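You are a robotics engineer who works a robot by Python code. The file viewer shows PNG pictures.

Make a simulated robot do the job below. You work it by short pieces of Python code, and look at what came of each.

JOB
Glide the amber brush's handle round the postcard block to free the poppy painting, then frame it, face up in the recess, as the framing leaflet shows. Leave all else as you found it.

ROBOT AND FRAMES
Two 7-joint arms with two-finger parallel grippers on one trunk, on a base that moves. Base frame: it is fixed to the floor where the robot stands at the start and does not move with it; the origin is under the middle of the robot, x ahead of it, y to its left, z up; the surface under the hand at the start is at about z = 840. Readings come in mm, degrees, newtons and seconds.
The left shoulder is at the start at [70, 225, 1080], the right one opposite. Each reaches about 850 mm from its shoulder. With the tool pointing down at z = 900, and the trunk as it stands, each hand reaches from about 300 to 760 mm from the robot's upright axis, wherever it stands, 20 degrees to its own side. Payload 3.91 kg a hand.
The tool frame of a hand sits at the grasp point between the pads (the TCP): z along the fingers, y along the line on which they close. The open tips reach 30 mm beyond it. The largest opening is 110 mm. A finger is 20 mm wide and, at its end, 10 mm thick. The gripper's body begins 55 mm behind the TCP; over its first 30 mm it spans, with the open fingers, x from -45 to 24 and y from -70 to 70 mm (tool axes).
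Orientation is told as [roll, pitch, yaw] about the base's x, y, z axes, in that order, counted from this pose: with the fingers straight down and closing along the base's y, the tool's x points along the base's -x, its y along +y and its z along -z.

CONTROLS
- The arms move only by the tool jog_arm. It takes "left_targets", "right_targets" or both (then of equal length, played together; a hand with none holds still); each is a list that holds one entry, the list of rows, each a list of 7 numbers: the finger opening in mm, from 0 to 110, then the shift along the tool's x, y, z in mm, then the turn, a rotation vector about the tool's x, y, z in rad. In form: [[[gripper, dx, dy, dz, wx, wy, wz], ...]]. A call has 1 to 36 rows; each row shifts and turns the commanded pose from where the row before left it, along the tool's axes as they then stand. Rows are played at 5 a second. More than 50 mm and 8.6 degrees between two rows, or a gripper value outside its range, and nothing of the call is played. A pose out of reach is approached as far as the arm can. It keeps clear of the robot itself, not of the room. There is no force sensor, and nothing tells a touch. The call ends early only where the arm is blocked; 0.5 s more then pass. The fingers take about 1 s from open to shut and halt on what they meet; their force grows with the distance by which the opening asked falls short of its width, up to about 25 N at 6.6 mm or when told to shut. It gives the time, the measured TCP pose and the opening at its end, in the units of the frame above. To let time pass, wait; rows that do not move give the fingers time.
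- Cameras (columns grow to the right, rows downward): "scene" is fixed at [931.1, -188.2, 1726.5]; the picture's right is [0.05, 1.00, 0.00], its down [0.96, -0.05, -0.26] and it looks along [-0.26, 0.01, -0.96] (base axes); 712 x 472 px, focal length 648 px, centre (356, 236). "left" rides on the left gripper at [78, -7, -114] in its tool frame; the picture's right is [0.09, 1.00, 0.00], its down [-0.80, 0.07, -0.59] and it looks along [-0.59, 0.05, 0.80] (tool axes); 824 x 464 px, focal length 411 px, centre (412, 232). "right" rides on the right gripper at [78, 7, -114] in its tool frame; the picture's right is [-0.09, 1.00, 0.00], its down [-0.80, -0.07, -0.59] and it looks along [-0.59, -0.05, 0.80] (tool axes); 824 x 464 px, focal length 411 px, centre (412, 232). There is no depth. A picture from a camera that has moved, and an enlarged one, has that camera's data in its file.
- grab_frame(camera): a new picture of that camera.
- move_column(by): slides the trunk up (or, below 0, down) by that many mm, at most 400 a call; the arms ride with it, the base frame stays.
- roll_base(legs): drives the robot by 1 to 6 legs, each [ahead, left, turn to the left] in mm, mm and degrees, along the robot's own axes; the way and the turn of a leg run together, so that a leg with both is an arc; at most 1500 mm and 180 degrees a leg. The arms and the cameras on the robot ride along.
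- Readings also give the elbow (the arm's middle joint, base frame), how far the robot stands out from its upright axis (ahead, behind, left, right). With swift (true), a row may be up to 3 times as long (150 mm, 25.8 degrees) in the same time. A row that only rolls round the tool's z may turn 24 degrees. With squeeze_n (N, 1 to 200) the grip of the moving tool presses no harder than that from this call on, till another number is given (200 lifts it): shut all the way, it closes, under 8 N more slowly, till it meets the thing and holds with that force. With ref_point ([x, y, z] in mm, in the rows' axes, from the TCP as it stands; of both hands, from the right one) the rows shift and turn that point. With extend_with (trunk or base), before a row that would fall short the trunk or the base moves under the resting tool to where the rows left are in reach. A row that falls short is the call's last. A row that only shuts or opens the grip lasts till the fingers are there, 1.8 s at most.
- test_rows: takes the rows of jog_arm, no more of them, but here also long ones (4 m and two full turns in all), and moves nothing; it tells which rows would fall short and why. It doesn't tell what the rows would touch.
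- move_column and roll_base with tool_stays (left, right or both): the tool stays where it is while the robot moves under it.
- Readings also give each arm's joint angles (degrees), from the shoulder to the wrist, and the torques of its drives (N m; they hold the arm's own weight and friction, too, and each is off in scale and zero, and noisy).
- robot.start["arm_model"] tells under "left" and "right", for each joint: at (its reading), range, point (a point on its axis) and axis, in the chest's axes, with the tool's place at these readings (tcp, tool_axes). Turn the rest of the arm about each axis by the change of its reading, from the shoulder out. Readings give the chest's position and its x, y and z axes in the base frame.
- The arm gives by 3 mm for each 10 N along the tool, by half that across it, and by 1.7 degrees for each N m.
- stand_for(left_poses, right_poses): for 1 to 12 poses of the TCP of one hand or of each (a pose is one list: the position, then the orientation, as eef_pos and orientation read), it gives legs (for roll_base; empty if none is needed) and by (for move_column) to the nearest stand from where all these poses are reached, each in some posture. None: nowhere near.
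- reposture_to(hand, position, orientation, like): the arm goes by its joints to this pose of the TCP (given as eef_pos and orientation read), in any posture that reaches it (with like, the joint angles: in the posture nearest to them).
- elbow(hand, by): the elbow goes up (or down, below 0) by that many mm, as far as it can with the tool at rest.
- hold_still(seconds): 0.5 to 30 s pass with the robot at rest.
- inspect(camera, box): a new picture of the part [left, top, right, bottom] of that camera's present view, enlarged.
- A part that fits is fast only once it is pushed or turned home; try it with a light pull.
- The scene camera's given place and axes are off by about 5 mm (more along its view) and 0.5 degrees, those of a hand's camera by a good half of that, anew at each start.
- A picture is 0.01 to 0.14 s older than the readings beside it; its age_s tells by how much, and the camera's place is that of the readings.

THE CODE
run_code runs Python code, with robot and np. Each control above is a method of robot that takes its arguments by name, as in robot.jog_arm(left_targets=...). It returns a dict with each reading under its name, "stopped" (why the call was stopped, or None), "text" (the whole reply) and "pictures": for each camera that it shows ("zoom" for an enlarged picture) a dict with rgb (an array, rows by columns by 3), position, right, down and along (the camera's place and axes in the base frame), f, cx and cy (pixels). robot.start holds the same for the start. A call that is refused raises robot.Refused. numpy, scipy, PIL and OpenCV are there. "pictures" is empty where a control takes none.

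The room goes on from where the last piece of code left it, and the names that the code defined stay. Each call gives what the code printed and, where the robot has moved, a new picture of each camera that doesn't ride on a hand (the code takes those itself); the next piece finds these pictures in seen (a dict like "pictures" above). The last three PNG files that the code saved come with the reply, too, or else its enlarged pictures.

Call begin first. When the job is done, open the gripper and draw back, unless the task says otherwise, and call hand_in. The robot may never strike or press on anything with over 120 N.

Request:
begin()

```text
The code runs in /workdir/runs/start0.
time: 0.0
left_eef_pos: [460.4, 224.5, 1035.8]
left_orientation: [0.0, 0.1, 0.1]
left_opening: 109.9
left_joint angles: [149.3, 36.1, -129.8, 101.5, -83.8, 43.8, 141.1]
left_joint torques: [13.18, -3.91, 6.15, -5.26, 0.1, 0.01, -0.18]
left_elbow: [210.3, 388.0, 1290.0]
right_eef_pos: [408.7, -170.5, 1038.0]
right_orientation: [0.1, 0.1, 0.0]
right_opening: 110.0
right_joint angles: [149.3, 36.9, -119.3, 112.3, -83.8, 45.3, 155.5]
right_joint torques: [10.94, -1.04, 4.82, -4.34, 0.1, 0.0, 0.06]
right_elbow: [207.3, -390.6, 1292.2]
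trunk travel left (down, up): [-575.0, 365.0]
robot x, y, heading: [1.7, -1.3, -0.0]
stands out: [512.0, 265.0, 469.0, 466.0]
chest position: [3.2, 1.7, 1080.1]
chest axes: [[1.0, 0.0, -0.0036], [0.0, 1.0, -0.0001], [0.0036, 0.0001, 1.0]]
at 0 s; pictures: scene
```

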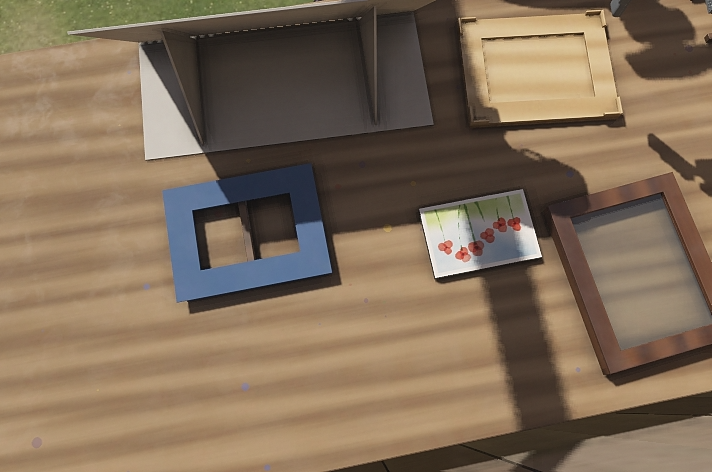

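```python
from PIL import Image
import json
print(robot.start.keys())
print(robot.start['arm_model'])
def save(p,name):
    Image.fromarray(np.asarray(p['rgb']).astype(np.uint8)).save(name)
for c in ['left','right']:
    r=robot.grab_frame(camera=c)
    print(r['text'])
    p=r['pictures'][c]
    save(p,c+'.png')
    print({k:v for k,v in p.items() if k!='rgb'})
```

```text
dict_keys(['stopped', 'text', 'time', 'left_eef_pos', 'left_orientation', 'left_opening', 'left_joint angles', 'left_joint torques', 'left_elbow', 'right_eef_pos', 'right_orientation', 'right_opening', 'right_joint angles', 'right_joint torques', 'right_elbow', 'trunk travel left (down, up)', 'robot x, y, heading', 'stands out', 'chest position', 'chest axes', 'pictures', 'arm_model'])
{'left': {'at': [149.28, 36.11, -129.76, 101.47, -83.79, 43.77, 141.06], 'range': [[-66.0, 170.0], [-23.0, 147.0], [-147.0, 147.0], [2.0, 144.0], [-84.0, 84.0], [-115.0, 115.0], [-172.0, 172.0]], 'point': [[66.1, 154.9, 0.5], [66.1, 224.9, 0.5], [103.0, 277.9, 63.1], [204.8, 389.2, 210.6], [410.8, 191.4, 203.4], [451.5, 224.0, 149.5], [451.8, 224.0, 94.5]], 'axis': [[0.0, -1.0, -0.0001], [-0.8615, -0.0001, 0.5077], [-0.4102, -0.5892, -0.6961], [0.471, 0.5168, -0.7149], [-0.5573, -0.4539, -0.6953], [-0.6289, 0.7775, -0.0036], [-0.0061, -0.0003, 1.0]], 'slides': [False, False, False, False, False, False, False], 'tcp': [452.6, 224.1, -40.5], 'tool_axes': [[-1.0, -0.0005, -0.0061], [-0.0005, 1.0, 0.0003], [0.0061, 0.0003, -1.0]]}, 'right': {'at': [149.28, 36.89, -119.34, 112.26, -83.76, 45.25, 155.54], 'range': [[-66.0, 170.0], [-23.0, 147.0], [-147.0, 147.0], [2.0, 144.0], [-84.0, 84.0], [-115.0, 115.0], [-172.0, 172.0]], 'point': [[66.1, -155.1, 0.4], [66.1, -225.1, 0.4], [102.7, -279.2, 62.4], [201.7, -391.3, 211.1], [352.0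, -148.4, 204.3], [400.8, -170.5, 151.8], [401.1, -170.6, 96.8]], 'axis': [[0.0, -1.0, -0.0001], [0.8615, 0.0001, -0.5078], [0.4061, -0.6003, 0.689], [-0.6016, 0.3918, 0.6961], [0.6364, -0.2915, 0.7141], [0.4145, 0.9101, 0.0021], [0.0059, -0.0004, -1.0]], 'slides': [False, False, False, False, False, False, False], 'tcp': [401.9, -170.6, -38.2], 'tool_axes': [[-1.0, 0.0004, -0.0059], [0.0004, 1.0, -0.0004], [0.0059, -0.0004, -1.0]]}}
taken
{'position': array([ 380.8,  218.5, 1149.7]), 'right': array([-8.810e-02,  9.961e-01,  8.000e-04]), 'down': array([0.802 , 0.0704, 0.5931]), 'along': array([ 0.5908,  0.0528, -0.8052]), 'f': 410.6, 'cx': 412.0, 'cy': 232.0, 'age_s': 0.035}
taken
{'position': array([ 331.8, -163.2, 1151.8]), 'right': array([8.710e-02, 9.962e-01, 7.000e-04]), 'down': array([ 0.8016, -0.0705,  0.5936]), 'along': array([ 0.5915, -0.0511, -0.8047]), 'f': 410.6, 'cx': 412.0, 'cy': 232.0, 'age_s': 0.027}
at 0 s; pictures: left.png, right.png
```

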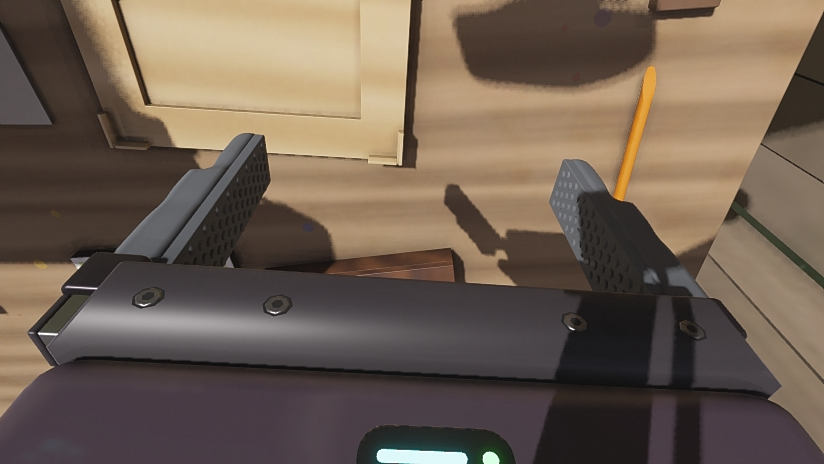

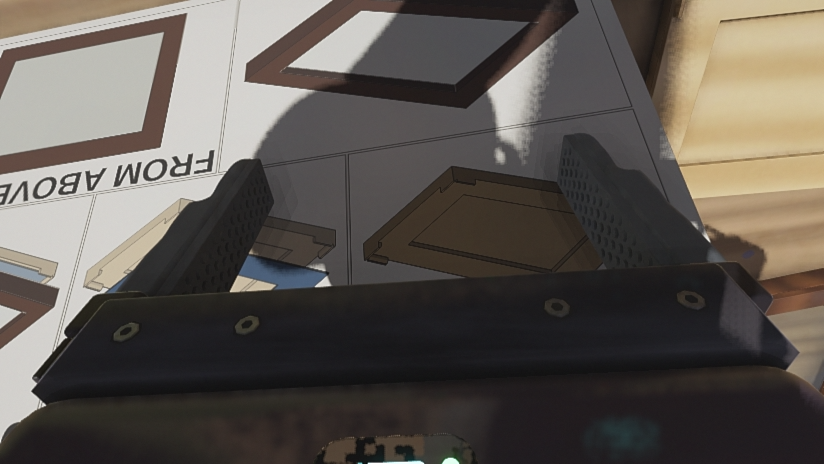

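```python
import cv2, time
from scipy.spatial.transform import Rotation as Rot
R0=np.diag([-1.,1,-1])
def o2R(o): return Rot.from_euler('xyz',o,degrees=True).as_matrix()@R0
def R2o(R): return Rot.from_matrix(R@R0.T).as_euler('xyz',degrees=True)
state=dict(robot.start)
def upd(r):
    for k,v in r.items():
        if k not in('pictures',): state[k]=v
    return r
def pose(h): return np.array(state[h+'_eef_pos'],float), o2R(state[h+'_orientation'])
def ray(p,u,v):
    d=np.array(p['along'])+np.array(p['right'])*(u-p['cx'])/p['f']+np.array(p['down'])*(v-p['cy'])/p['f']
    return np.array(p['position'],float), d/np.linalg.norm(d)
def bp(p,u,v,z):
    o,d=ray(p,u,v); return o+d*(z-o[2])/d[2]
def proj(p,X):
    X=np.asarray(X,float)-np.array(p['position'])
    w=X@np.array(p['along'])
    return np.stack([p['cx']+p['f']*(X@np.array(p['right']))/w, p['cy']+p['f']*(X@np.array(p['down']))/w],-1)
def tri(obs):
    A=np.zeros((3,3));b=np.zeros(3)
    for p,u,v in obs:
        o,d=ray(p,u,v);M=np.eye(3)-np.outer(d,d);A+=M;b+=M@o
    X=np.linalg.solve(A,b)
    return X,[np.round(proj(p,X)-[u,v],1).tolist() for p,u,v in obs]
P={}
def grab(c,name=None):
    p=robot.grab_frame(camera=c)['pictures'][c]
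    if name: P[name]=p; save(p,name+'.png')
    return p
def zoom(c,box,name):
    r=robot.inspect(camera=c,box=box); p=r['pictures']['zoom']; P[name]=p; save(p,name+'.png'); return p
P['s0']=robot.start['pictures']['scene']
p=zoom('scene',[400,160,580,300],'z1'); print(p['rgb'].shape,{k:v for k,v in p.items() if k!='rgb'})
zoom('scene',[440,0,712,160],'z2')
zoom('scene',[140,140,380,320],'z3')
```

```text
(472, 712, 3) {'position': array([ 931.1, -188.2, 1726.5]), 'right': array([0.049 , 0.9988, 0.    ]), 'down': array([ 0.9638, -0.0473, -0.2624]), 'along': array([-0.262 ,  0.0129, -0.965 ]), 'f': 2186.1, 'cx': -95.8, 'cy': 256.2, 'age_s': 0.05}
at 0 s; pictures: z1.png, z2.png, z3.png
```

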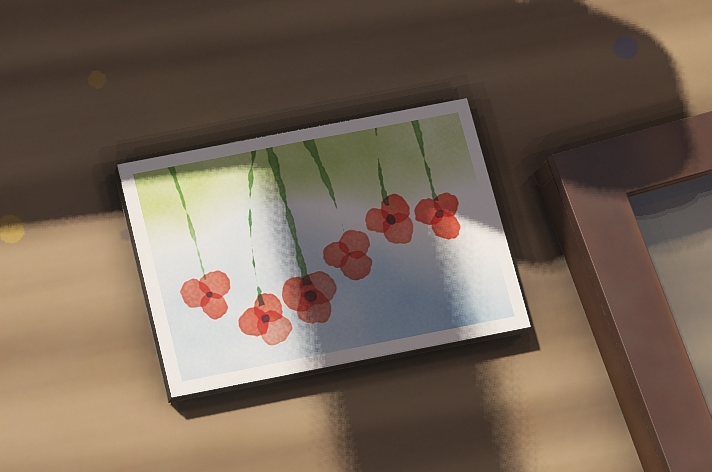

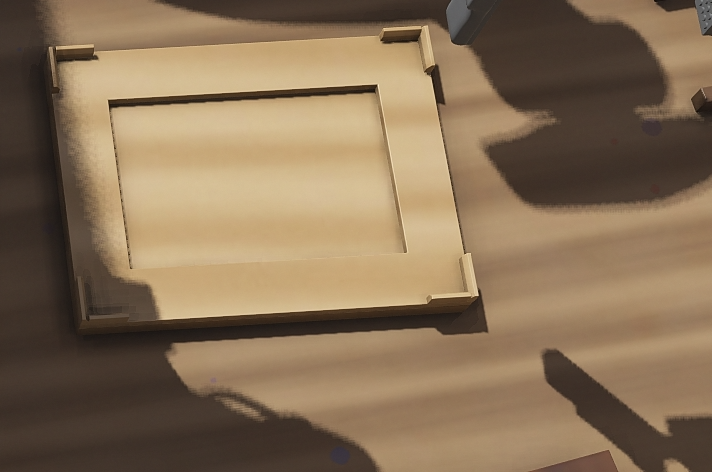

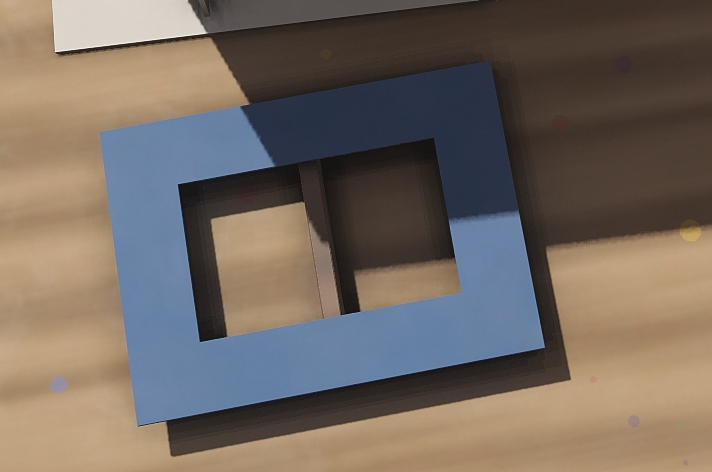

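```python
s=P['s0']
for n,(u,v) in dict(st1=(146,159),st2=(433,125),st3=(140,45),st4=(415,12),back1=(470,124),back2=(623,117),back3=(604,10),back4=(459,17),blk1=(420,209),blk2=(523,189),blk3=(542,258),blk4=(436,279),mat1=(163,191),mat2=(312,164),mat3=(331,273),mat4=(177,302),fr1=(548,205),fr2=(672,173),fr3=(604,374),edge1=(300,465),edge2=(700,395),edge3=(0,51)).items():
    print(n,bp(s,u,v,840).round(),bp(s,u,v,860).round())
for z in (950,1000,1050): print(z,bp(s,70,32,z).round(),bp(s,370,2,z).round())
```

```text
st1 [ 559. -478.  840.] [ 567. -471.  860.]
st2 [525. -54. 840.] [534. -57. 860.]
st3 [ 370. -494.  840.] [ 382. -487.  860.]
st4 [332. -66. 840.] [346. -69. 860.]
back1 [526.   1. 840.] [536.  -3. 860.]
back2 [526. 230. 840.] [535. 221. 860.]
back3 [343. 229. 840.] [357. 220. 860.]
back4 [345.   2. 840.] [358.  -3. 860.]
blk1 [655. -83. 840.] [661. -85. 860.]
blk2 [632.  68. 840.] [639.  62. 860.]
blk3 [735.  83. 840.] [740.  77. 860.]
blk4 [758. -68. 840.] [762. -71. 860.]
mat1 [ 609. -451.  840.] [ 617. -445.  860.]
mat2 [ 578. -235.  840.] [ 586. -234.  860.]
mat3 [ 742. -214.  840.] [ 746. -213.  860.]
mat4 [ 772. -427.  840.] [ 776. -422.  860.]
fr1 [658. 101. 840.] [664.  95. 860.]
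fr2 [618. 288. 840.] [625. 277. 860.]
fr3 [898. 146. 840.] [899. 138. 860.]
edge1 [ 993. -264.  840.] [ 992. -262.  860.]
edge2 [931. 269. 840.] [931. 259. 860.]
edge3 [ 370. -708.  840.] [ 382. -696.  860.]
950 [ 415. -551.  950.] [ 388. -142.  950.]
1000 [ 448. -528. 1000.] [ 423. -145. 1000.]
1050 [ 481. -505. 1050.] [ 458. -148. 1050.]
at 0 s; pictures: none, as the robot has not moved
```

```python
grip={'left':110.,'right':110.}
def mkrows(p0,Ra,wps,g,step=30.,astep=7.):
    rows=[];p=np.array(p0,float);R=Ra.copy()
    for wp in wps:
        p1=np.array(wp[0],float);R1=wp[1]
        gg=wp[2] if len(wp)>2 and wp[2] is not None else g
        st=wp[3] if len(wp)>3 else step
        rv=Rot.from_matrix(R.T@R1).as_rotvec()
        n=int(max(1,np.ceil(np.linalg.norm(p1-p)/st-1e-6),np.ceil(np.degrees(np.linalg.norm(rv))/astep-1e-6)))
        dp=(p1-p)/n
        for i in range(n):
            rows.append([float(gg)]+(R.T@dp).tolist()+(rv/n).tolist())
            R=R@Rot.from_rotvec(rv/n).as_matrix()
        p=p1;R=R1.copy();g=gg
    return rows,g
def show(h):
    print(h,state[h+'_eef_pos'],state[h+'_orientation'],'open',state[h+'_opening'],'J',state[h+'_joint angles'],'t',state['time'])
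def path(h,wps,step=30.,astep=7.,quiet=False,**kw):
    p,R=pose(h)
    rows,g=mkrows(p,R,wps,grip[h],step,astep)
    for i in range(0,len(rows),36):
        r=upd(robot.jog_arm(**{h+'_targets':[rows[i:i+36]]},**kw))
        if r['stopped']:
            print('STOPPED',r['stopped']);break
    grip[h]=g
    if not quiet: show(h)
    return r
def go(h,pos,o=None,g=None,**kw):
    R=pose(h)[1] if o is None else (o2R(o) if np.ndim(o)==1 else o)
    return path(h,[(pos,R,g)],**kw)
def test(h,wps):
    p,R=pose(h)
    rows,g=mkrows(p,R,wps,grip[h],step=1000,astep=90)
    r=robot.test_rows(**{h+'_targets':[rows]}); print(r['text']); return r
test('right',[([408,-170,1130],o2R([0,0,0])),([290,-270,1130],o2R([0,-25,0]))])
```

```text
right hand would fall short: row 2 (row 2: joint 1, 5 at its end (1 is at the shoulder); short by 131.0 mm and 21.0 degrees; another posture of the arm reaches the last pose; with extend_with the robot looks for a place from which the rows are in reach)
at 0 s; pictures: scene
```

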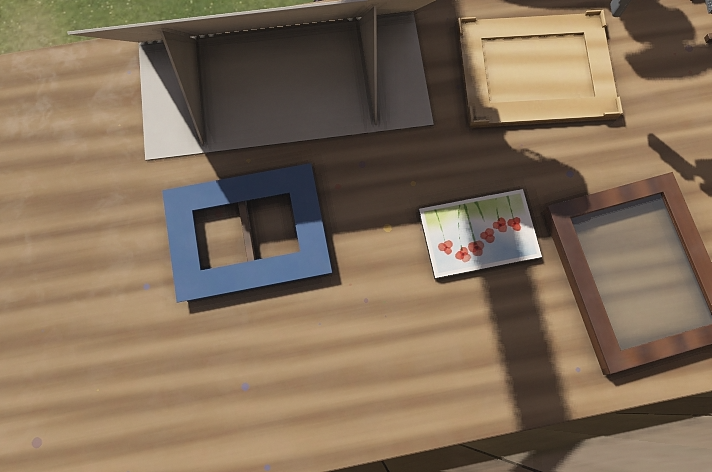

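```python
r=upd(robot.move_column(by=130)); print(r['text'])
AM=robot.start['arm_model']
def fk(h,q,allpts=False):
    m=AM[h];R=np.eye(3);t=np.zeros(3);pts=[];axs=[]
    for i in range(7):
        a=np.array(m['axis'][i]);a=a/np.linalg.norm(a);c=np.array(m['point'][i])
        pts.append(R@c+t);axs.append(R@a)
        Ri=Rot.from_rotvec(a*np.radians(q[i]-m['at'][i])).as_matrix()
        t=R@(c-Ri@c)+t;R=R@Ri
    C=np.array(state['chest axes']).T;c0=np.array(state['chest position'])
    p=C@(R@np.array(m['tcp'])+t)+c0; Rt=C@R@np.array(m['tool_axes']).T
    if allpts: return p,Rt,np.array([C@x+c0 for x in pts]),np.array([C@x for x in axs])
    return p,Rt
for h in ('left','right'):
    p,R=fk(h,state[h+'_joint angles']);print(p,R2o(R));show(h)
grab('left','l1');grab('right','r1')
```

```text
time: 2.1
left_eef_pos: [460.8, 223.6, 1165.1]
left_orientation: [-0.1, 0.1, 0.2]
left_opening: 109.9
left_joint angles: [149.2, 36.1, -129.8, 101.4, -83.8, 43.8, 141.0]
left_joint torques: [13.41, -4.34, 6.32, -4.92, -0.04, 0.11, -0.17]
left_elbow: [209.7, 391.0, 1417.2]
right_eef_pos: [411.3, -169.6, 1166.9]
right_orientation: [0.1, 0.2, 0.0]
right_opening: 110.0
right_joint angles: [149.2, 36.9, -119.3, 112.2, -83.9, 45.3, 155.4]
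right_joint torques: [11.48, -1.64, 5.18, -4.38, -0.05, 0.03, 0.1]
right_elbow: [202.0, -393.2, 1423.1]
trunk travel left (down, up): [-705.0, 235.0]
robot x, y, heading: [1.7, -1.3, -0.0]
stands out: [514.0, 265.0, 470.0, 466.0]
chest position: [4.5, 0.5, 1210.1]
chest axes: [[1.0, 0.0, -0.004], [0.0, 1.0, -0.0002], [0.004, 0.0002, 1.0]]
[ 457.0642755   224.80166043 1167.29591453] [-0.01497038 -0.0250641   0.04841021]
left [460.8, 223.6, 1165.1] [-0.1, 0.1, 0.2] open 109.9 J [149.2, 36.1, -129.8, 101.4, -83.8, 43.8, 141.0] t 2.1
[ 406.08798345 -170.34308863 1170.24214829] [-0.04242017  0.0100551  -0.00196075]
right [411.3, -169.6, 1166.9] [0.1, 0.2, 0.0] open 110.0 J [149.2, 36.9, -119.3, 112.2, -83.9, 45.3, 155.4] t 2.1
at 2 s; pictures: scene, l1.png, r1.png
```

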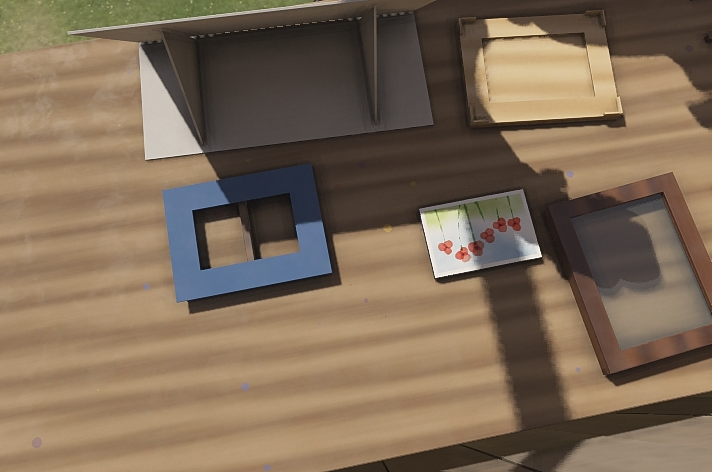

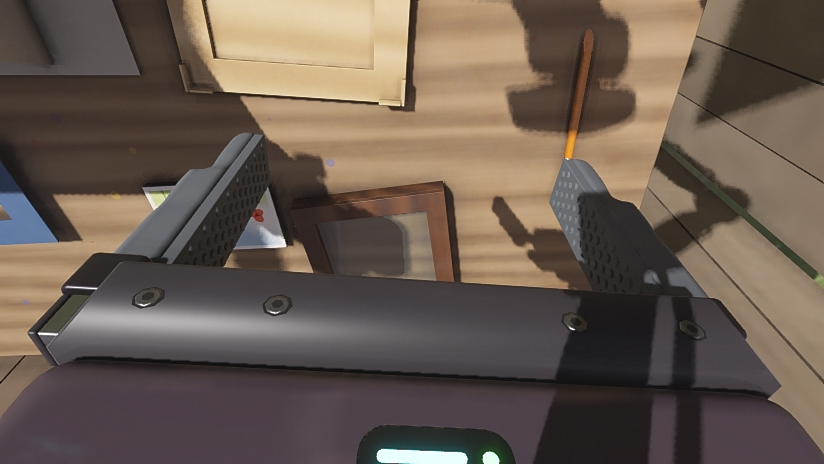

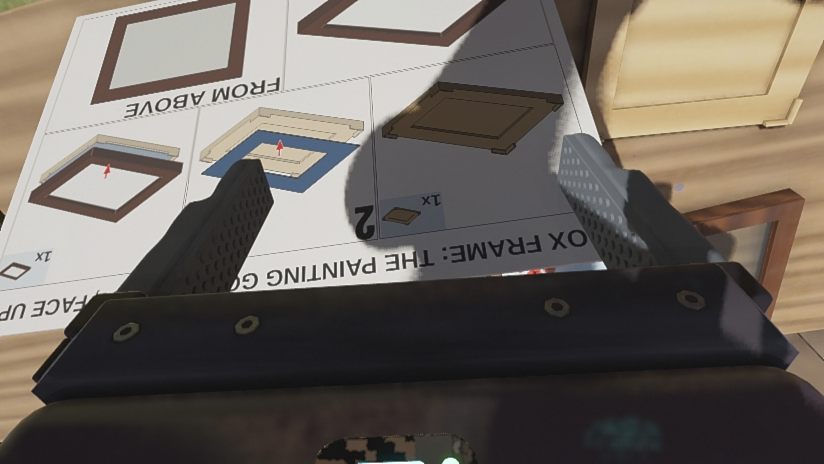

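```python
from scipy.optimize import least_squares
def ik(h,pos,R,q0,w=0.02):
    rg=np.array(AM[h]['range']);q0=np.clip(np.array(q0,float),rg[:,0]+1,rg[:,1]-1)
    def f(q):
        p,Rt=fk(h,q)
        return np.r_[p-pos,np.degrees(Rot.from_matrix(Rt@R.T).as_rotvec())*3,w*(q-q0)]
    s=least_squares(f,q0,bounds=(rg[:,0],rg[:,1]))
    return s.x,np.linalg.norm(s.fun[:6])
for pos,o in [([400,-290,1200],[0,-15,0]),([360,-290,1180],[0,-15,0]),([350,-290,1150],[0,-10,0]),([330,-290,1120],[0,-10,0])]:
    print(pos,o,ik('right',np.array(pos),o2R(o),state['right_joint angles']))
    test('right',[(pos,o2R(o))])
```

```text
[400, -290, 1200] [0, -15, 0] (array([ 170.        ,   53.82566188, -137.00259682,  119.0461613 ,
        -84.        ,   34.86388758,  141.71171261]), np.float64(14.260619717400488))
right hand would fall short: row 1 (row 1: joint 1, 5 at its end (1 is at the shoulder); short by 25.0 mm and 3.0 degrees; another posture of the arm reaches the last pose; with extend_with the robot looks for a place from which the rows are in reach)
[360, -290, 1180] [0, -15, 0] (array([ 170.        ,   56.80542467, -135.70872218,  127.24335965,
        -84.        ,   34.07077326,  147.93909327]), np.float64(33.74642304776993))
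right hand would fall short: row 1 (row 1: joint 1, 5 at its end (1 is at the shoulder); short by 42.0 mm and 5.0 degrees; another posture of the arm reaches the last pose; with extend_with the robot looks for a place from which the rows are in reach)
[350, -290, 1150] [0, -10, 0] (array([ 170.        ,   57.27315738, -139.29424793,  129.68138305,
        -84.        ,   35.10127788,  147.92877   ]), np.float64(23.713385908590908))
right hand would fall short: row 1 (row 1: joint 1, 5 at its end (1 is at the shoulder); short by 35.0 mm and 3.0 degrees; another posture of the arm reaches the last pose; with extend_with the robot looks for a place from which the rows are in reach)
[330, -290, 1120] [0, -10, 0] (array([ 170.        ,   61.29176994, -140.15524213,  136.49725195,
        -84.        ,   31.57573079,  152.00763644]), np.float64(23.82867415824643))
right hand would fall short: row 1 (row 1: joint 1, 5 at its end (1 is at the shoulder); short by 38.0 mm and 2.0 degrees; another posture of the arm reaches the last pose; with extend_with the robot looks for a place from which the rows are in reach)
at 2 s; pictures: scene
```

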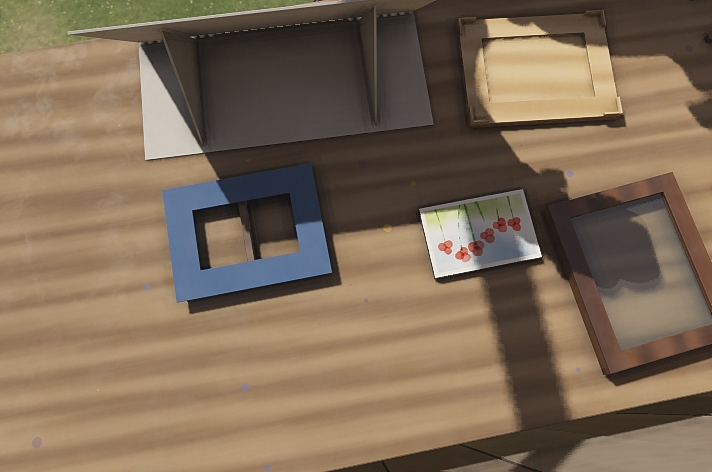

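```python
r=upd(robot.roll_base(legs=[[-130,0,0]])); print(r['stopped'],r['robot x, y, heading']);show('right')
p,R=pose('right')
go('right',[p[0]+25,-280,1170],[0,-12,0])
p=grab('right','r2')
Image.fromarray(p['rgb'][::-1,::-1]).resize((1648,928),Image.LANCZOS).save('r2f.png')
```

```text
None [-128.8, -2.8, -0.2]
right [279.4, -170.2, 1167.8] [0.1, 0.1, 0.0] open 110.0 J [149.2, 36.8, -119.3, 112.1, -83.9, 45.3, 155.3] t 4.0
right [302.6, -281.8, 1172.9] [-0.1, -11.8, -0.1] open 110.0 J [161.4, 52.9, -133.1, 115.6, -84.3, 32.2, 141.1] t 5.9
at 6 s; pictures: scene, r2.png, r2f.png
```

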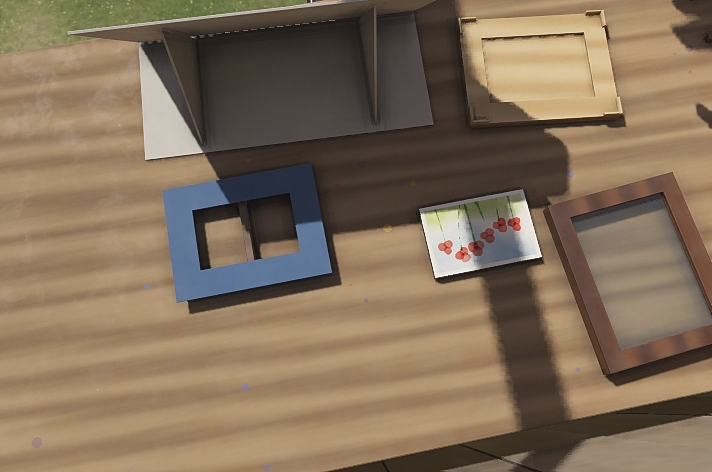

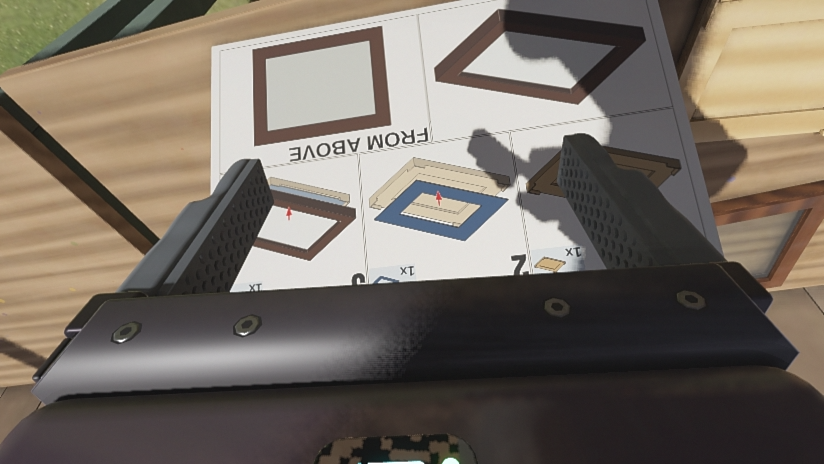

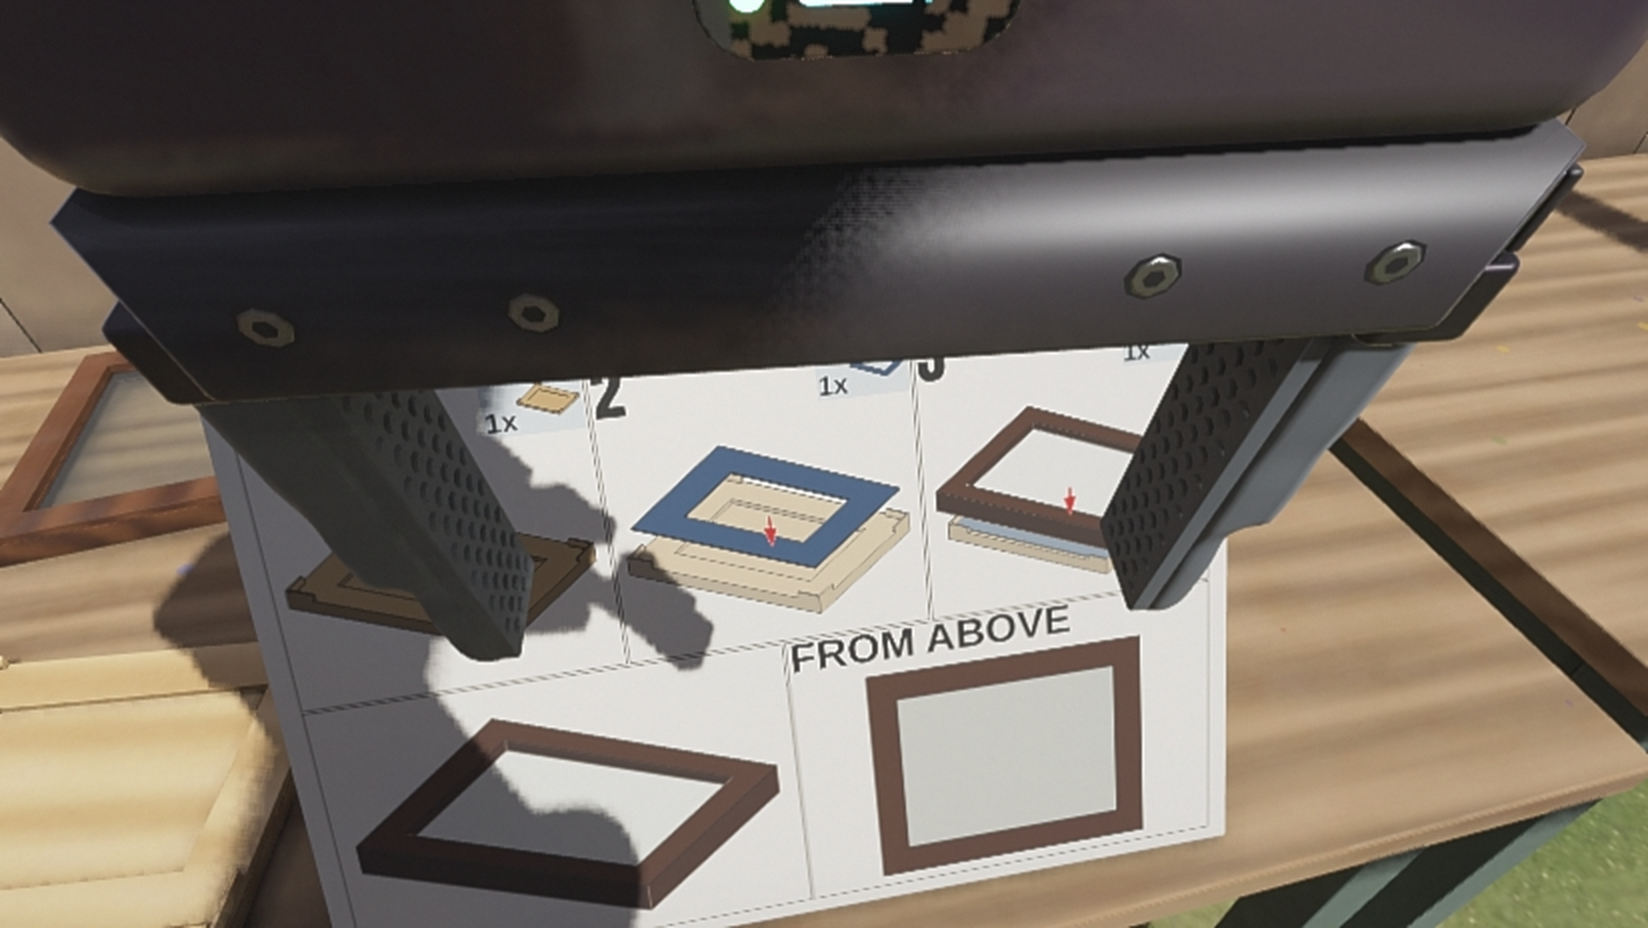

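```python
go('right',[345,-270,1185],[0,-26,0])
p=grab('right','r3')
Image.fromarray(p['rgb'][::-1,::-1]).resize((1648,928),Image.LANCZOS).save('r3f.png')
```

```text
right [344.3, -268.0, 1185.1] [0.2, -26.0, -0.2] open 110.0 J [158.5, 56.0, -128.4, 117.9, -77.9, 18.8, 146.3] t 7.0
at 7 s; pictures: scene, r3.png, r3f.png
```

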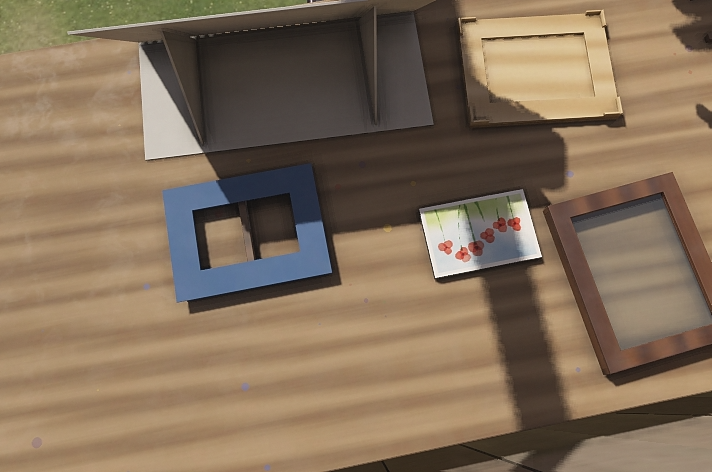

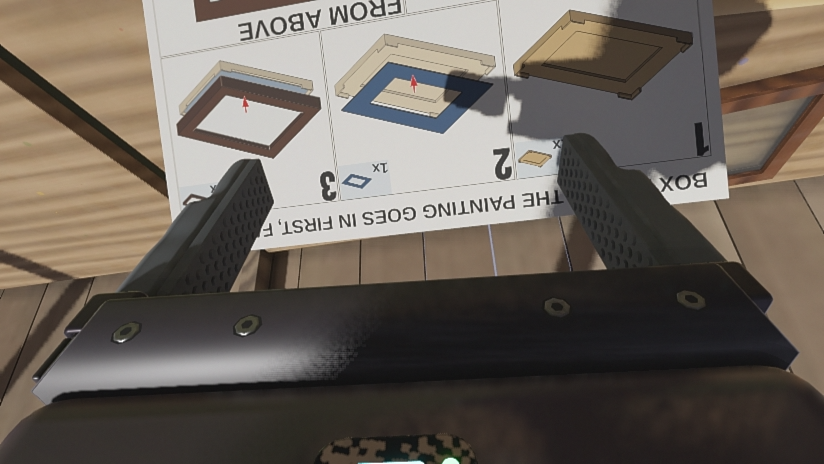

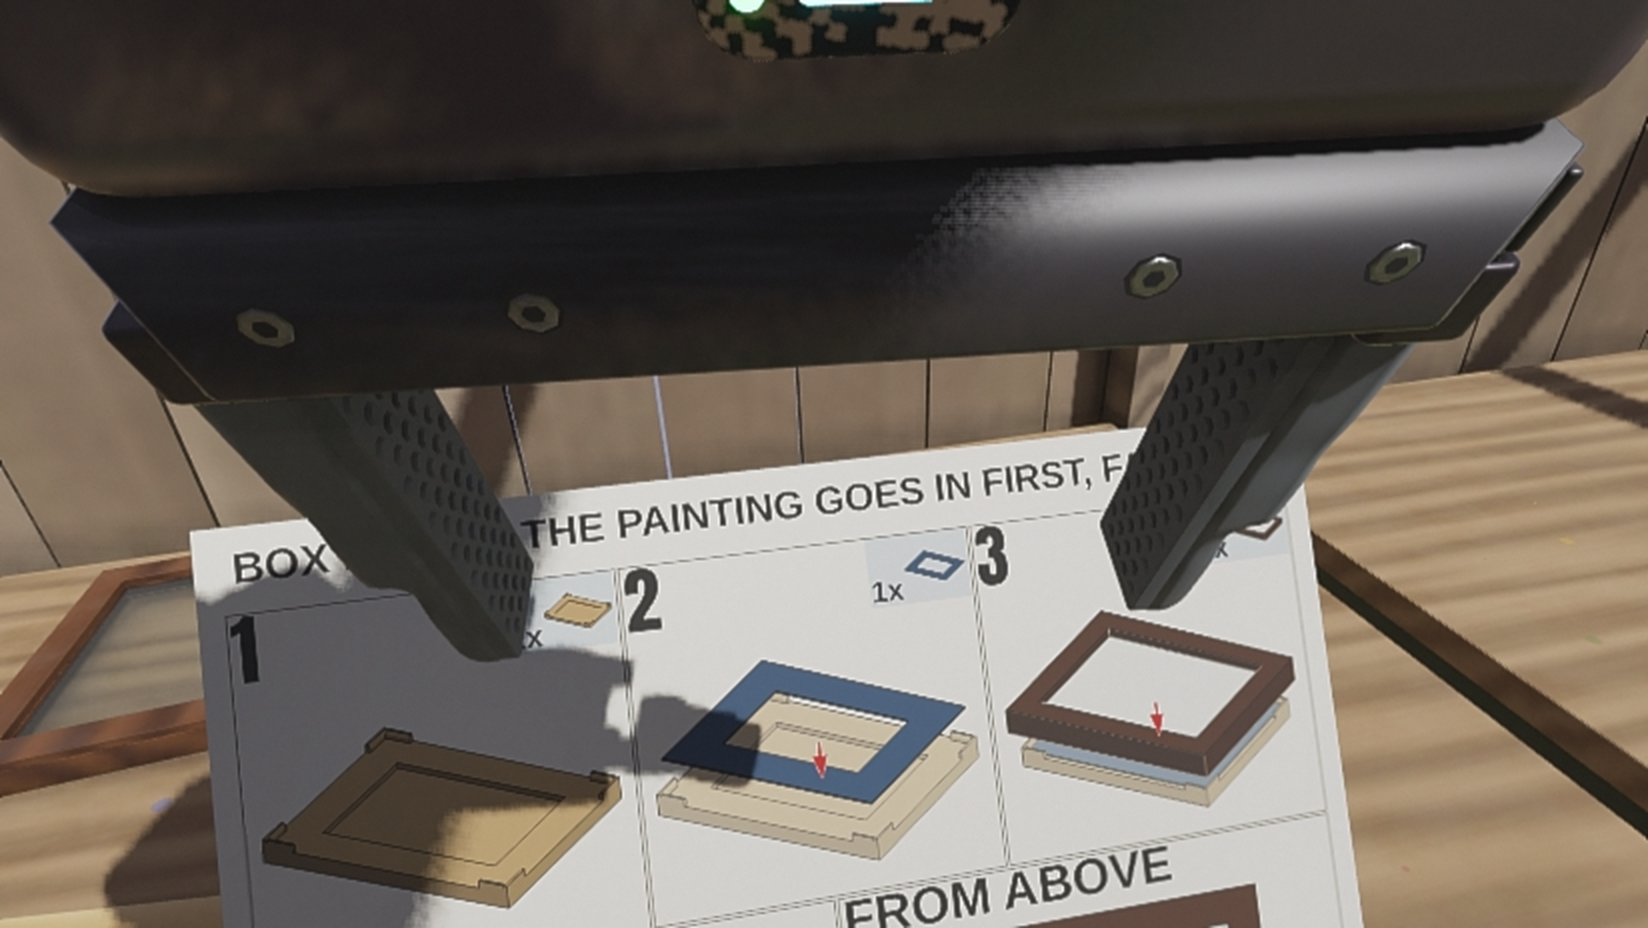

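```python
go('left',[400,300,1150],[0,-5,0])
p=grab('left','l2')
r=upd(robot.roll_base(legs=[[100,0,0]])); print(r['stopped'],r['robot x, y, heading']);show('left');show('right')
p=grab('left','l3')
```

```text
left [401.9, 299.4, 1150.5] [-0.2, -5.0, 0.0] open 109.9 J [146.9, 35.9, -141.0, 88.2, -76.9, 39.9, 128.4] t 9.0
None [-25.9, -0.0, 0.1]
left [502.4, 300.0, 1149.5] [-0.2, -4.9, 0.0] open 109.9 J [146.8, 35.9, -141.0, 88.2, -76.9, 39.9, 128.4] t 10.7
right [447.0, -268.0, 1182.2] [0.0, -26.0, 0.1] open 110.0 J [158.5, 55.9, -128.5, 117.8, -77.9, 18.8, 146.1] t 10.7
at 11 s; pictures: scene, l2.png, l3.png
```

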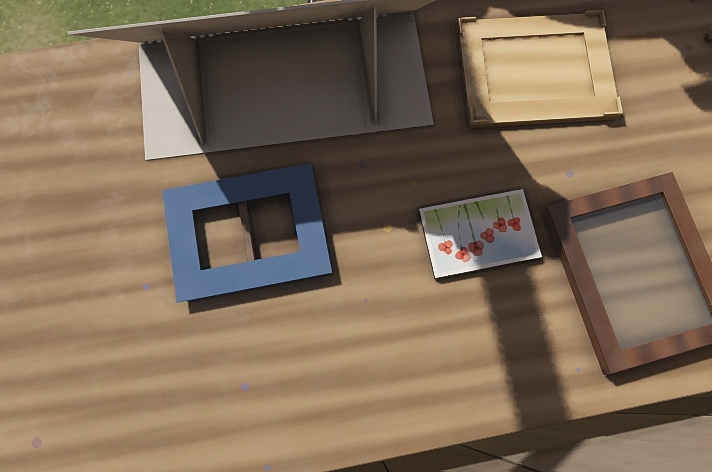

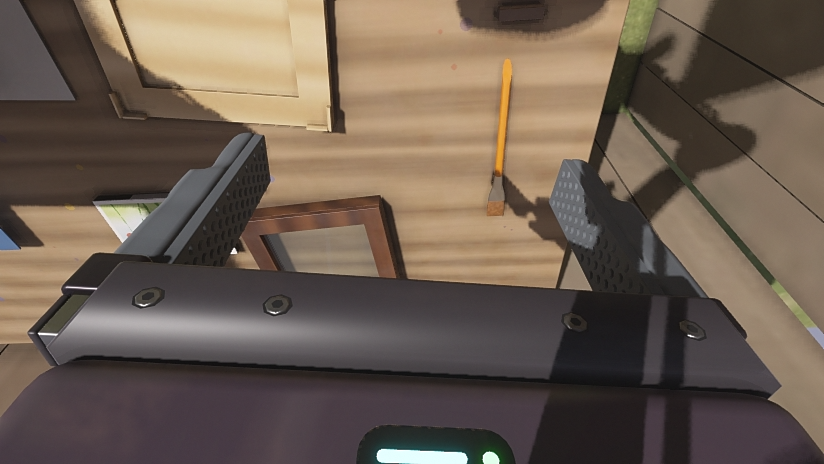

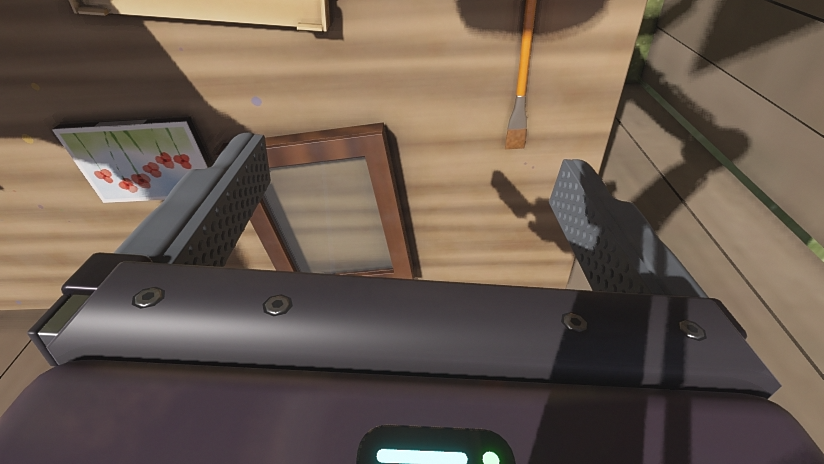

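```python
l2,l3=P['l2'],P['l3']
print('hair',tri([(l2,495,214),(l3,515,148)]))
print('ferrule',tri([(l2,499,176),(l3,521,96)]))
print('frame corner',tri([(l2,380,196),(l3,383,124)]))
print('tip',bp(l2,508,59,845), 'darkblock',bp(l2,520,12,850))
print('table edge',bp(l2,628,0,840),bp(l2,592,150,840),bp(l3,569,288,840))
print('wall foot',bp(l2,657,10,0),bp(l2,625,108,0))
print(state['left_elbow'],state['stands out'])
go('left',[420,370,1050],[0,0,0])
print(state['left_elbow'],state['stands out'])
p=grab('left','l4')
```

```text
hair (array([642.078722  , 429.66469007, 835.01521847]), [[-0.3, -0.1], [0.4, 0.1]])
ferrule (array([577.45433929, 418.3769703 , 843.35916527]), [[-0.7, -0.2], [0.8, 0.2]])
frame corner (array([623.21778519, 277.12261847, 840.06892269]), [[-0.6, -0.0], [0.8, 0.0]])
tip [442.05778995 396.59811686 845.        ] darkblock [399.20499848 396.15009668 850.        ]
table edge [383.01252754 492.97726163 840.        ] [534.83516243 518.44824845 840.        ] [868.20340181 569.83864245 840.        ]
wall foot [542.92790786 982.33114217   0.        ] [ 825.31368624 1016.7587317     0.        ]
[188.5, 391.4, 1411.2] [574.0, 265.0, 471.0, 543.0]
left [417.5, 369.4, 1052.0] [0.1, -0.1, -0.1] open 109.9 J [149.6, 57.0, -147.9, 105.2, -79.0, 25.9, 125.2] t 12.3
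[141.9, 470.7, 1346.8] [500.0, 265.0, 551.0, 543.0]
at 12 s; pictures: scene, l4.png
```

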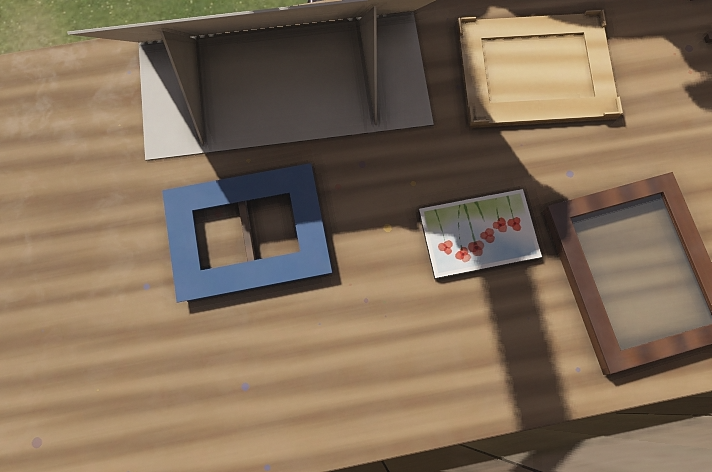

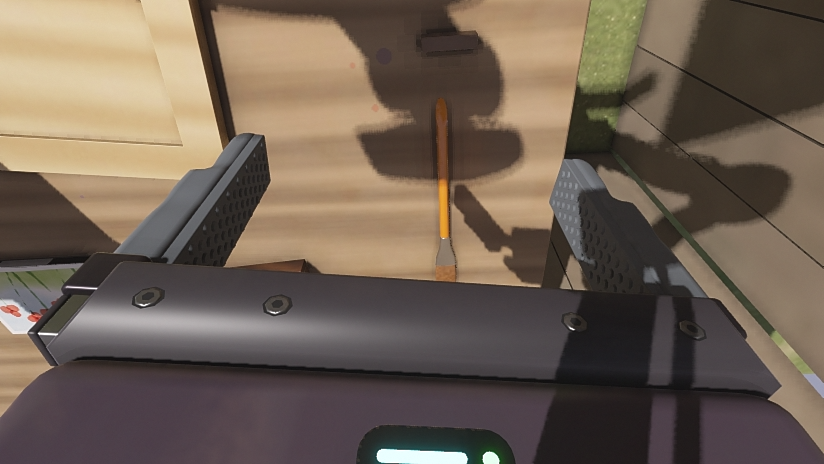

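```python
zoom('left',[380,10,520,150],'z1')
zoom('left',[380,150,520,290],'z2')
l4=P['l4']
print('tip',tri([(l2,508,59),(l4,441,97),(P['l1'],589,29),(robot.start['pictures'].get('left',l4),441,97)][:3]))
print('ferrule',tri([(l2,499,176),(l3,521,96),(l4,445,238)]))
```

```text
tip (array([445.14656601, 397.44792147, 836.56405717]), [[-1.3, 0.3], [0.9, -0.4], [0.6, -0.0]])
ferrule (array([573.65239687, 416.00587048, 852.11378689]), [[-0.8, 1.1], [1.2, -0.1], [-0.3, -1.4]])
at 12 s; pictures: z1.png, z2.png
```

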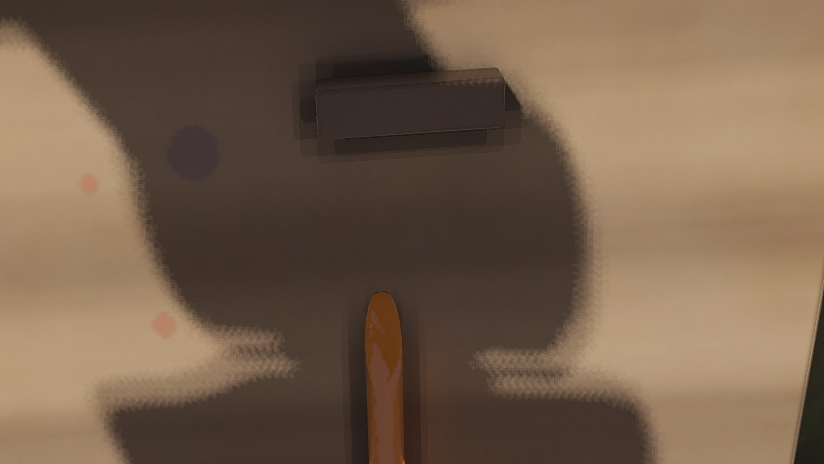

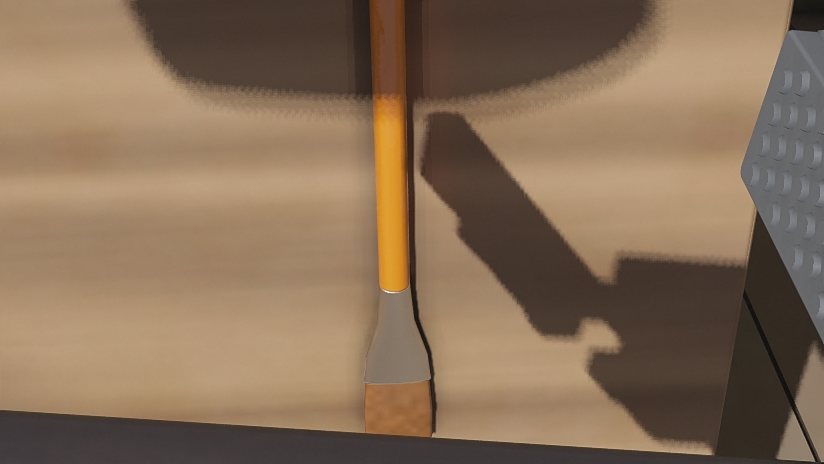

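```python
r1,r2,r3=P['r1'],P['r2'],P['r3']
print('digit2',tri([(r1,365,220),(r2,520,265),(r3,503,163)]))
print('arrow',tri([(r1,280,140),(r2,438,190),(r3,414,75)]))
print('F',tri([(r1,280,90),(r2,428,142),(r3,402,12)]))
for z in (1050,1070,1090,1110): print(z,bp(r3,728,199,z),bp(s,70,32,z))
print(bp(r2,212,47,840))
```

```text
digit2 (array([ 477.42122382, -204.87358385, 1066.88215725]), [[1.2, -1.5], [-1.0, 1.1], [-0.0, 0.1]])
arrow (array([ 444.66681628, -266.8460686 , 1004.51904292]), [[1.7, -2.0], [-0.8, 0.4], [-0.6, 1.6]])
F (array([ 422.04205738, -272.09769966,  963.41303908]), [[0.6, -0.9], [-0.3, -1.1], [-0.3, 2.5]])
1050 [ 589.57535221   29.05181518 1050.        ] [ 481.21249153 -504.64201309 1050.        ]
1070 [5.53273777e+02 2.73691465e-01 1.07000000e+03] [ 494.51293524 -495.28674293 1070.        ]
1090 [ 516.97220224  -28.50443225 1090.        ] [ 507.81337895 -485.93147278 1090.        ]
1110 [ 480.67062726  -57.28255596 1110.        ] [ 521.11382266 -476.57620262 1110.        ]
[ 373.10206822 -487.17185215  840.        ]
at 12 s; pictures: none, as the robot has not moved
```

```python
test('left',[([560,130,1020],o2R([0,-10,0])),([630,60,950],o2R([0,-25,-20]))])
path('left',[([560,130,1020],o2R([0,-10,0])),([630,60,950],o2R([0,-25,-20]))])
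p=grab('left','l5')
```

```text
every row is in reach
left [630.8, 59.4, 949.6] [-0.1, -24.8, -20.0] open 109.9 J [106.2, 15.4, -121.8, 73.5, -48.2, 6.0, 133.0] t 15.8
at 16 s; pictures: scene, l5.png
```

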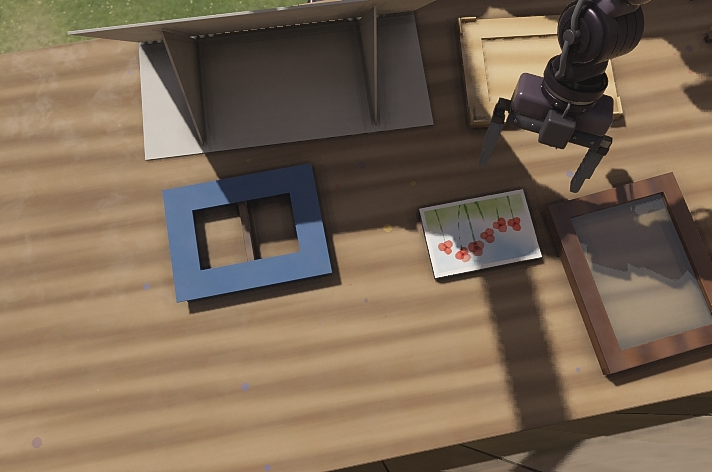

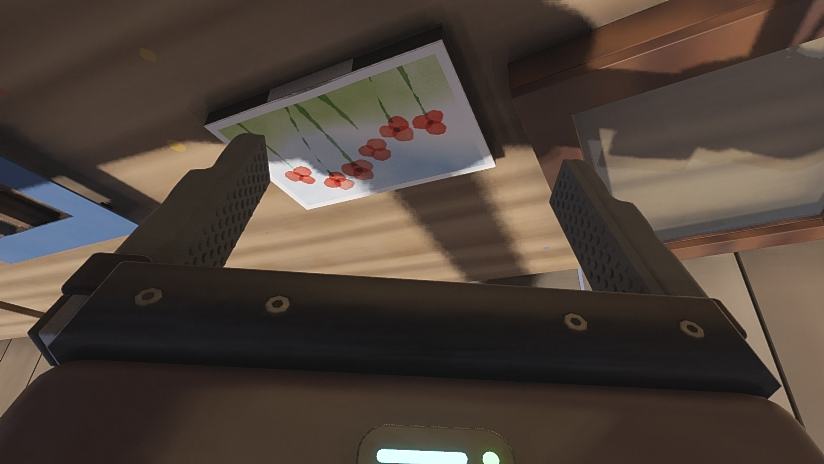

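```python
def flip(name):
    Image.fromarray(P[name]['rgb'][::-1,::-1]).save(name+'.png')
def boost(name,g=0.6,fl=False):
    a=(255*(P[name]['rgb']/255.)**g).astype(np.uint8)
    if fl:a=a[::-1,::-1]
    Image.fromarray(a).save(name+'.png')
zoom('left',[190,0,510,220],'z1');boost('z1')
zoom('left',[245,40,385,120],'z2');boost('z2')
```

```text
at 16 s; pictures: z1.png, z2.png
```

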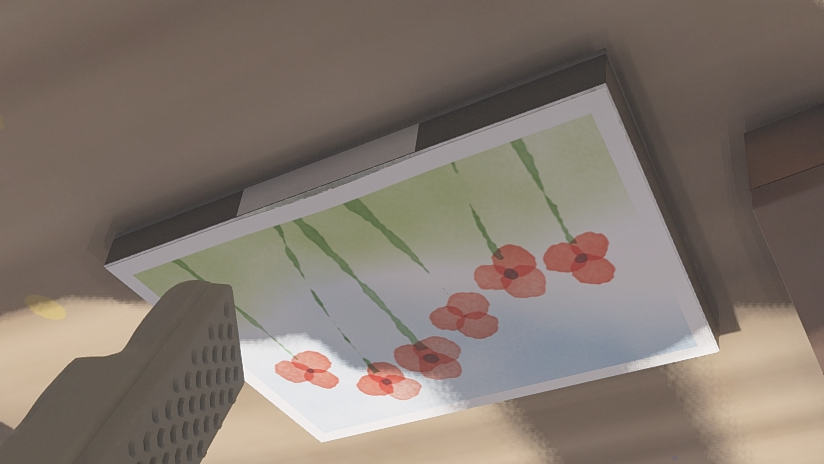

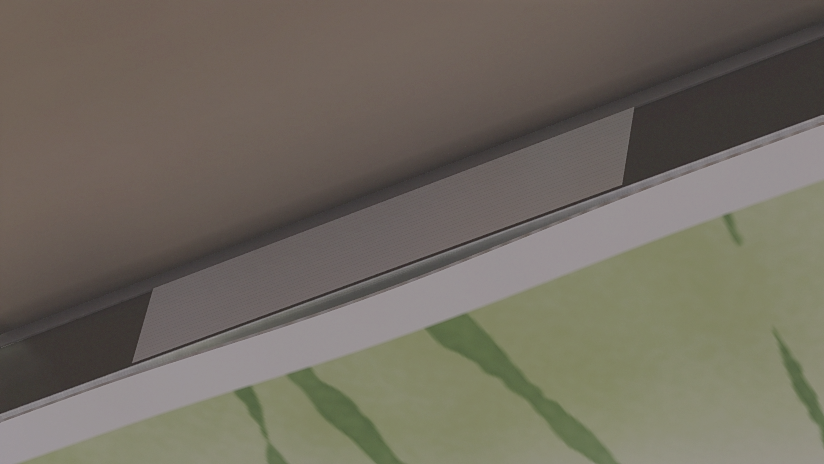

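```python
cmd={h:pose(h) for h in ('left','right')}
LOG=[]
def path(h,wps,step=30.,astep=7.,quiet=False,**kw):
    p,R=cmd[h]
    rows,g=mkrows(p,R,wps,grip[h],step,astep)
    ok=True
    for i in range(0,len(rows),36):
        r=upd(robot.jog_arm(**{h+'_targets':[rows[i:i+36]]},**kw))
        if r['stopped']:
            print('STOPPED',r['stopped']);ok=False;break
    grip[h]=g
    cmd[h]=(np.array(wps[-1][0],float),wps[-1][1].copy()) if ok else pose(h)
    pm,Rm=pose(h)
    e=pm-cmd[h][0];er=np.degrees(Rot.from_matrix(Rm@cmd[h][1].T).as_rotvec())
    LOG.append((h,cmd[h],pose(h),state[h+'_joint angles']))
    if not quiet: print(h,state[h+'_eef_pos'],state[h+'_orientation'],'err',e.round(1),er.round(1),'open',state[h+'_opening'],'J',state[h+'_joint angles'])
    return r
def go(h,pos,o=None,g=None,**kw):
    R=cmd[h][1] if o is None else (o2R(o) if np.ndim(o)==1 else o)
    return path(h,[(pos,R,g)],**kw)
def test(h,wps):
    p,R=cmd[h]
    rows,g=mkrows(p,R,wps,grip[h],step=1000,astep=60)
    r=robot.test_rows(**{h+'_targets':[rows]}); print(r['text']); return r
def grab(c,name=None):
    p=robot.grab_frame(camera=c)['pictures'][c]
    if c!='scene': p['tool']=pose(c);p['cmd']=cmd[c];p['q']=state[c+'_joint angles']
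    if name: P[name]=p; save(p,name+'.png')
    return p
def zoom(c,box,name):
    r=robot.inspect(camera=c,box=[int(round(b)) for b in box]); p=r['pictures']['zoom']
    if c!='scene': p['tool']=pose(c);p['cmd']=cmd[c];p['q']=state[c+'_joint angles']
    P[name]=p; save(p,name+'.png'); return p
def sheet(names,fn,cols=2,sc=1.0):
    ims=[cv2.resize(P[n]['rgb'],None,fx=sc,fy=sc,interpolation=cv2.INTER_AREA) for n in names]
    while len(ims)%cols: ims.append(np.zeros_like(ims[0]))
    Image.fromarray(np.vstack([np.hstack(ims[i:i+cols]) for i in range(0,len(ims),cols)])).save(fn)
views=[([690,10,950],[0,-10,0]),([700,20,930],[0,-8,-45]),([700,15,950],[0,-8,-90]),([715,0,950],[0,0,-125])]
test('left',[(p,o2R(o)) for p,o in views])
```

```text
left hand would fall short: row 2, 3, 4 (row 2: joint 4 at its end (1 is at the shoulder); short by 11.0 mm and 19.0 degrees; no clear posture reaches the last pose from here; it does with the base 200.0 mm ahead and 0.0 to the left; with extend_with the robot looks for a place from which the rows are in reach)
at 16 s; pictures: scene
```

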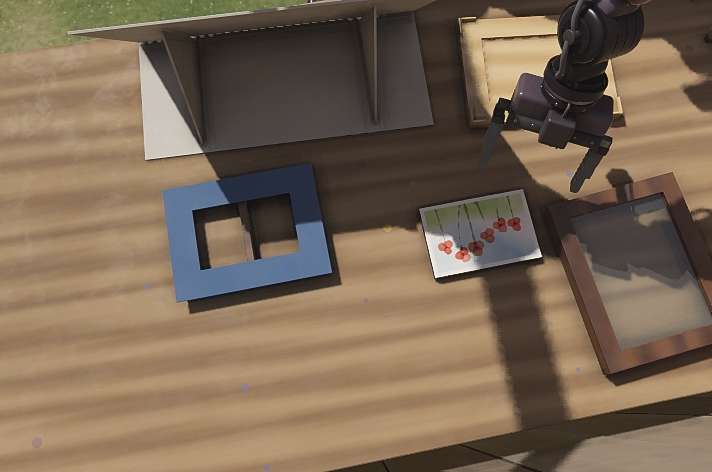

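```python
print(bp(r2,0,72,840),bp(r2,330,0,840),bp(r2,210,15,840))
print(state['chest position'],state['stands out'],state['robot x, y, heading'])
wp=[([560,150,1050],o2R([0,0,0])),([400,150,1050],o2R([0,25,0])),([330,150,1030],o2R([0,45,0]))]
test('left',wp)
```

```text
[ 377.89577015 -723.39849336  840.        ] [ 340.33834999 -355.82769863  840.        ] [ 342.91840698 -475.24595422  840.        ]
[-24.9, -1.2, 1209.0] [703.0, 265.0, 367.0, 545.0] [-25.9, -0.0, 0.1]
every row is in reach
at 16 s; pictures: scene
```

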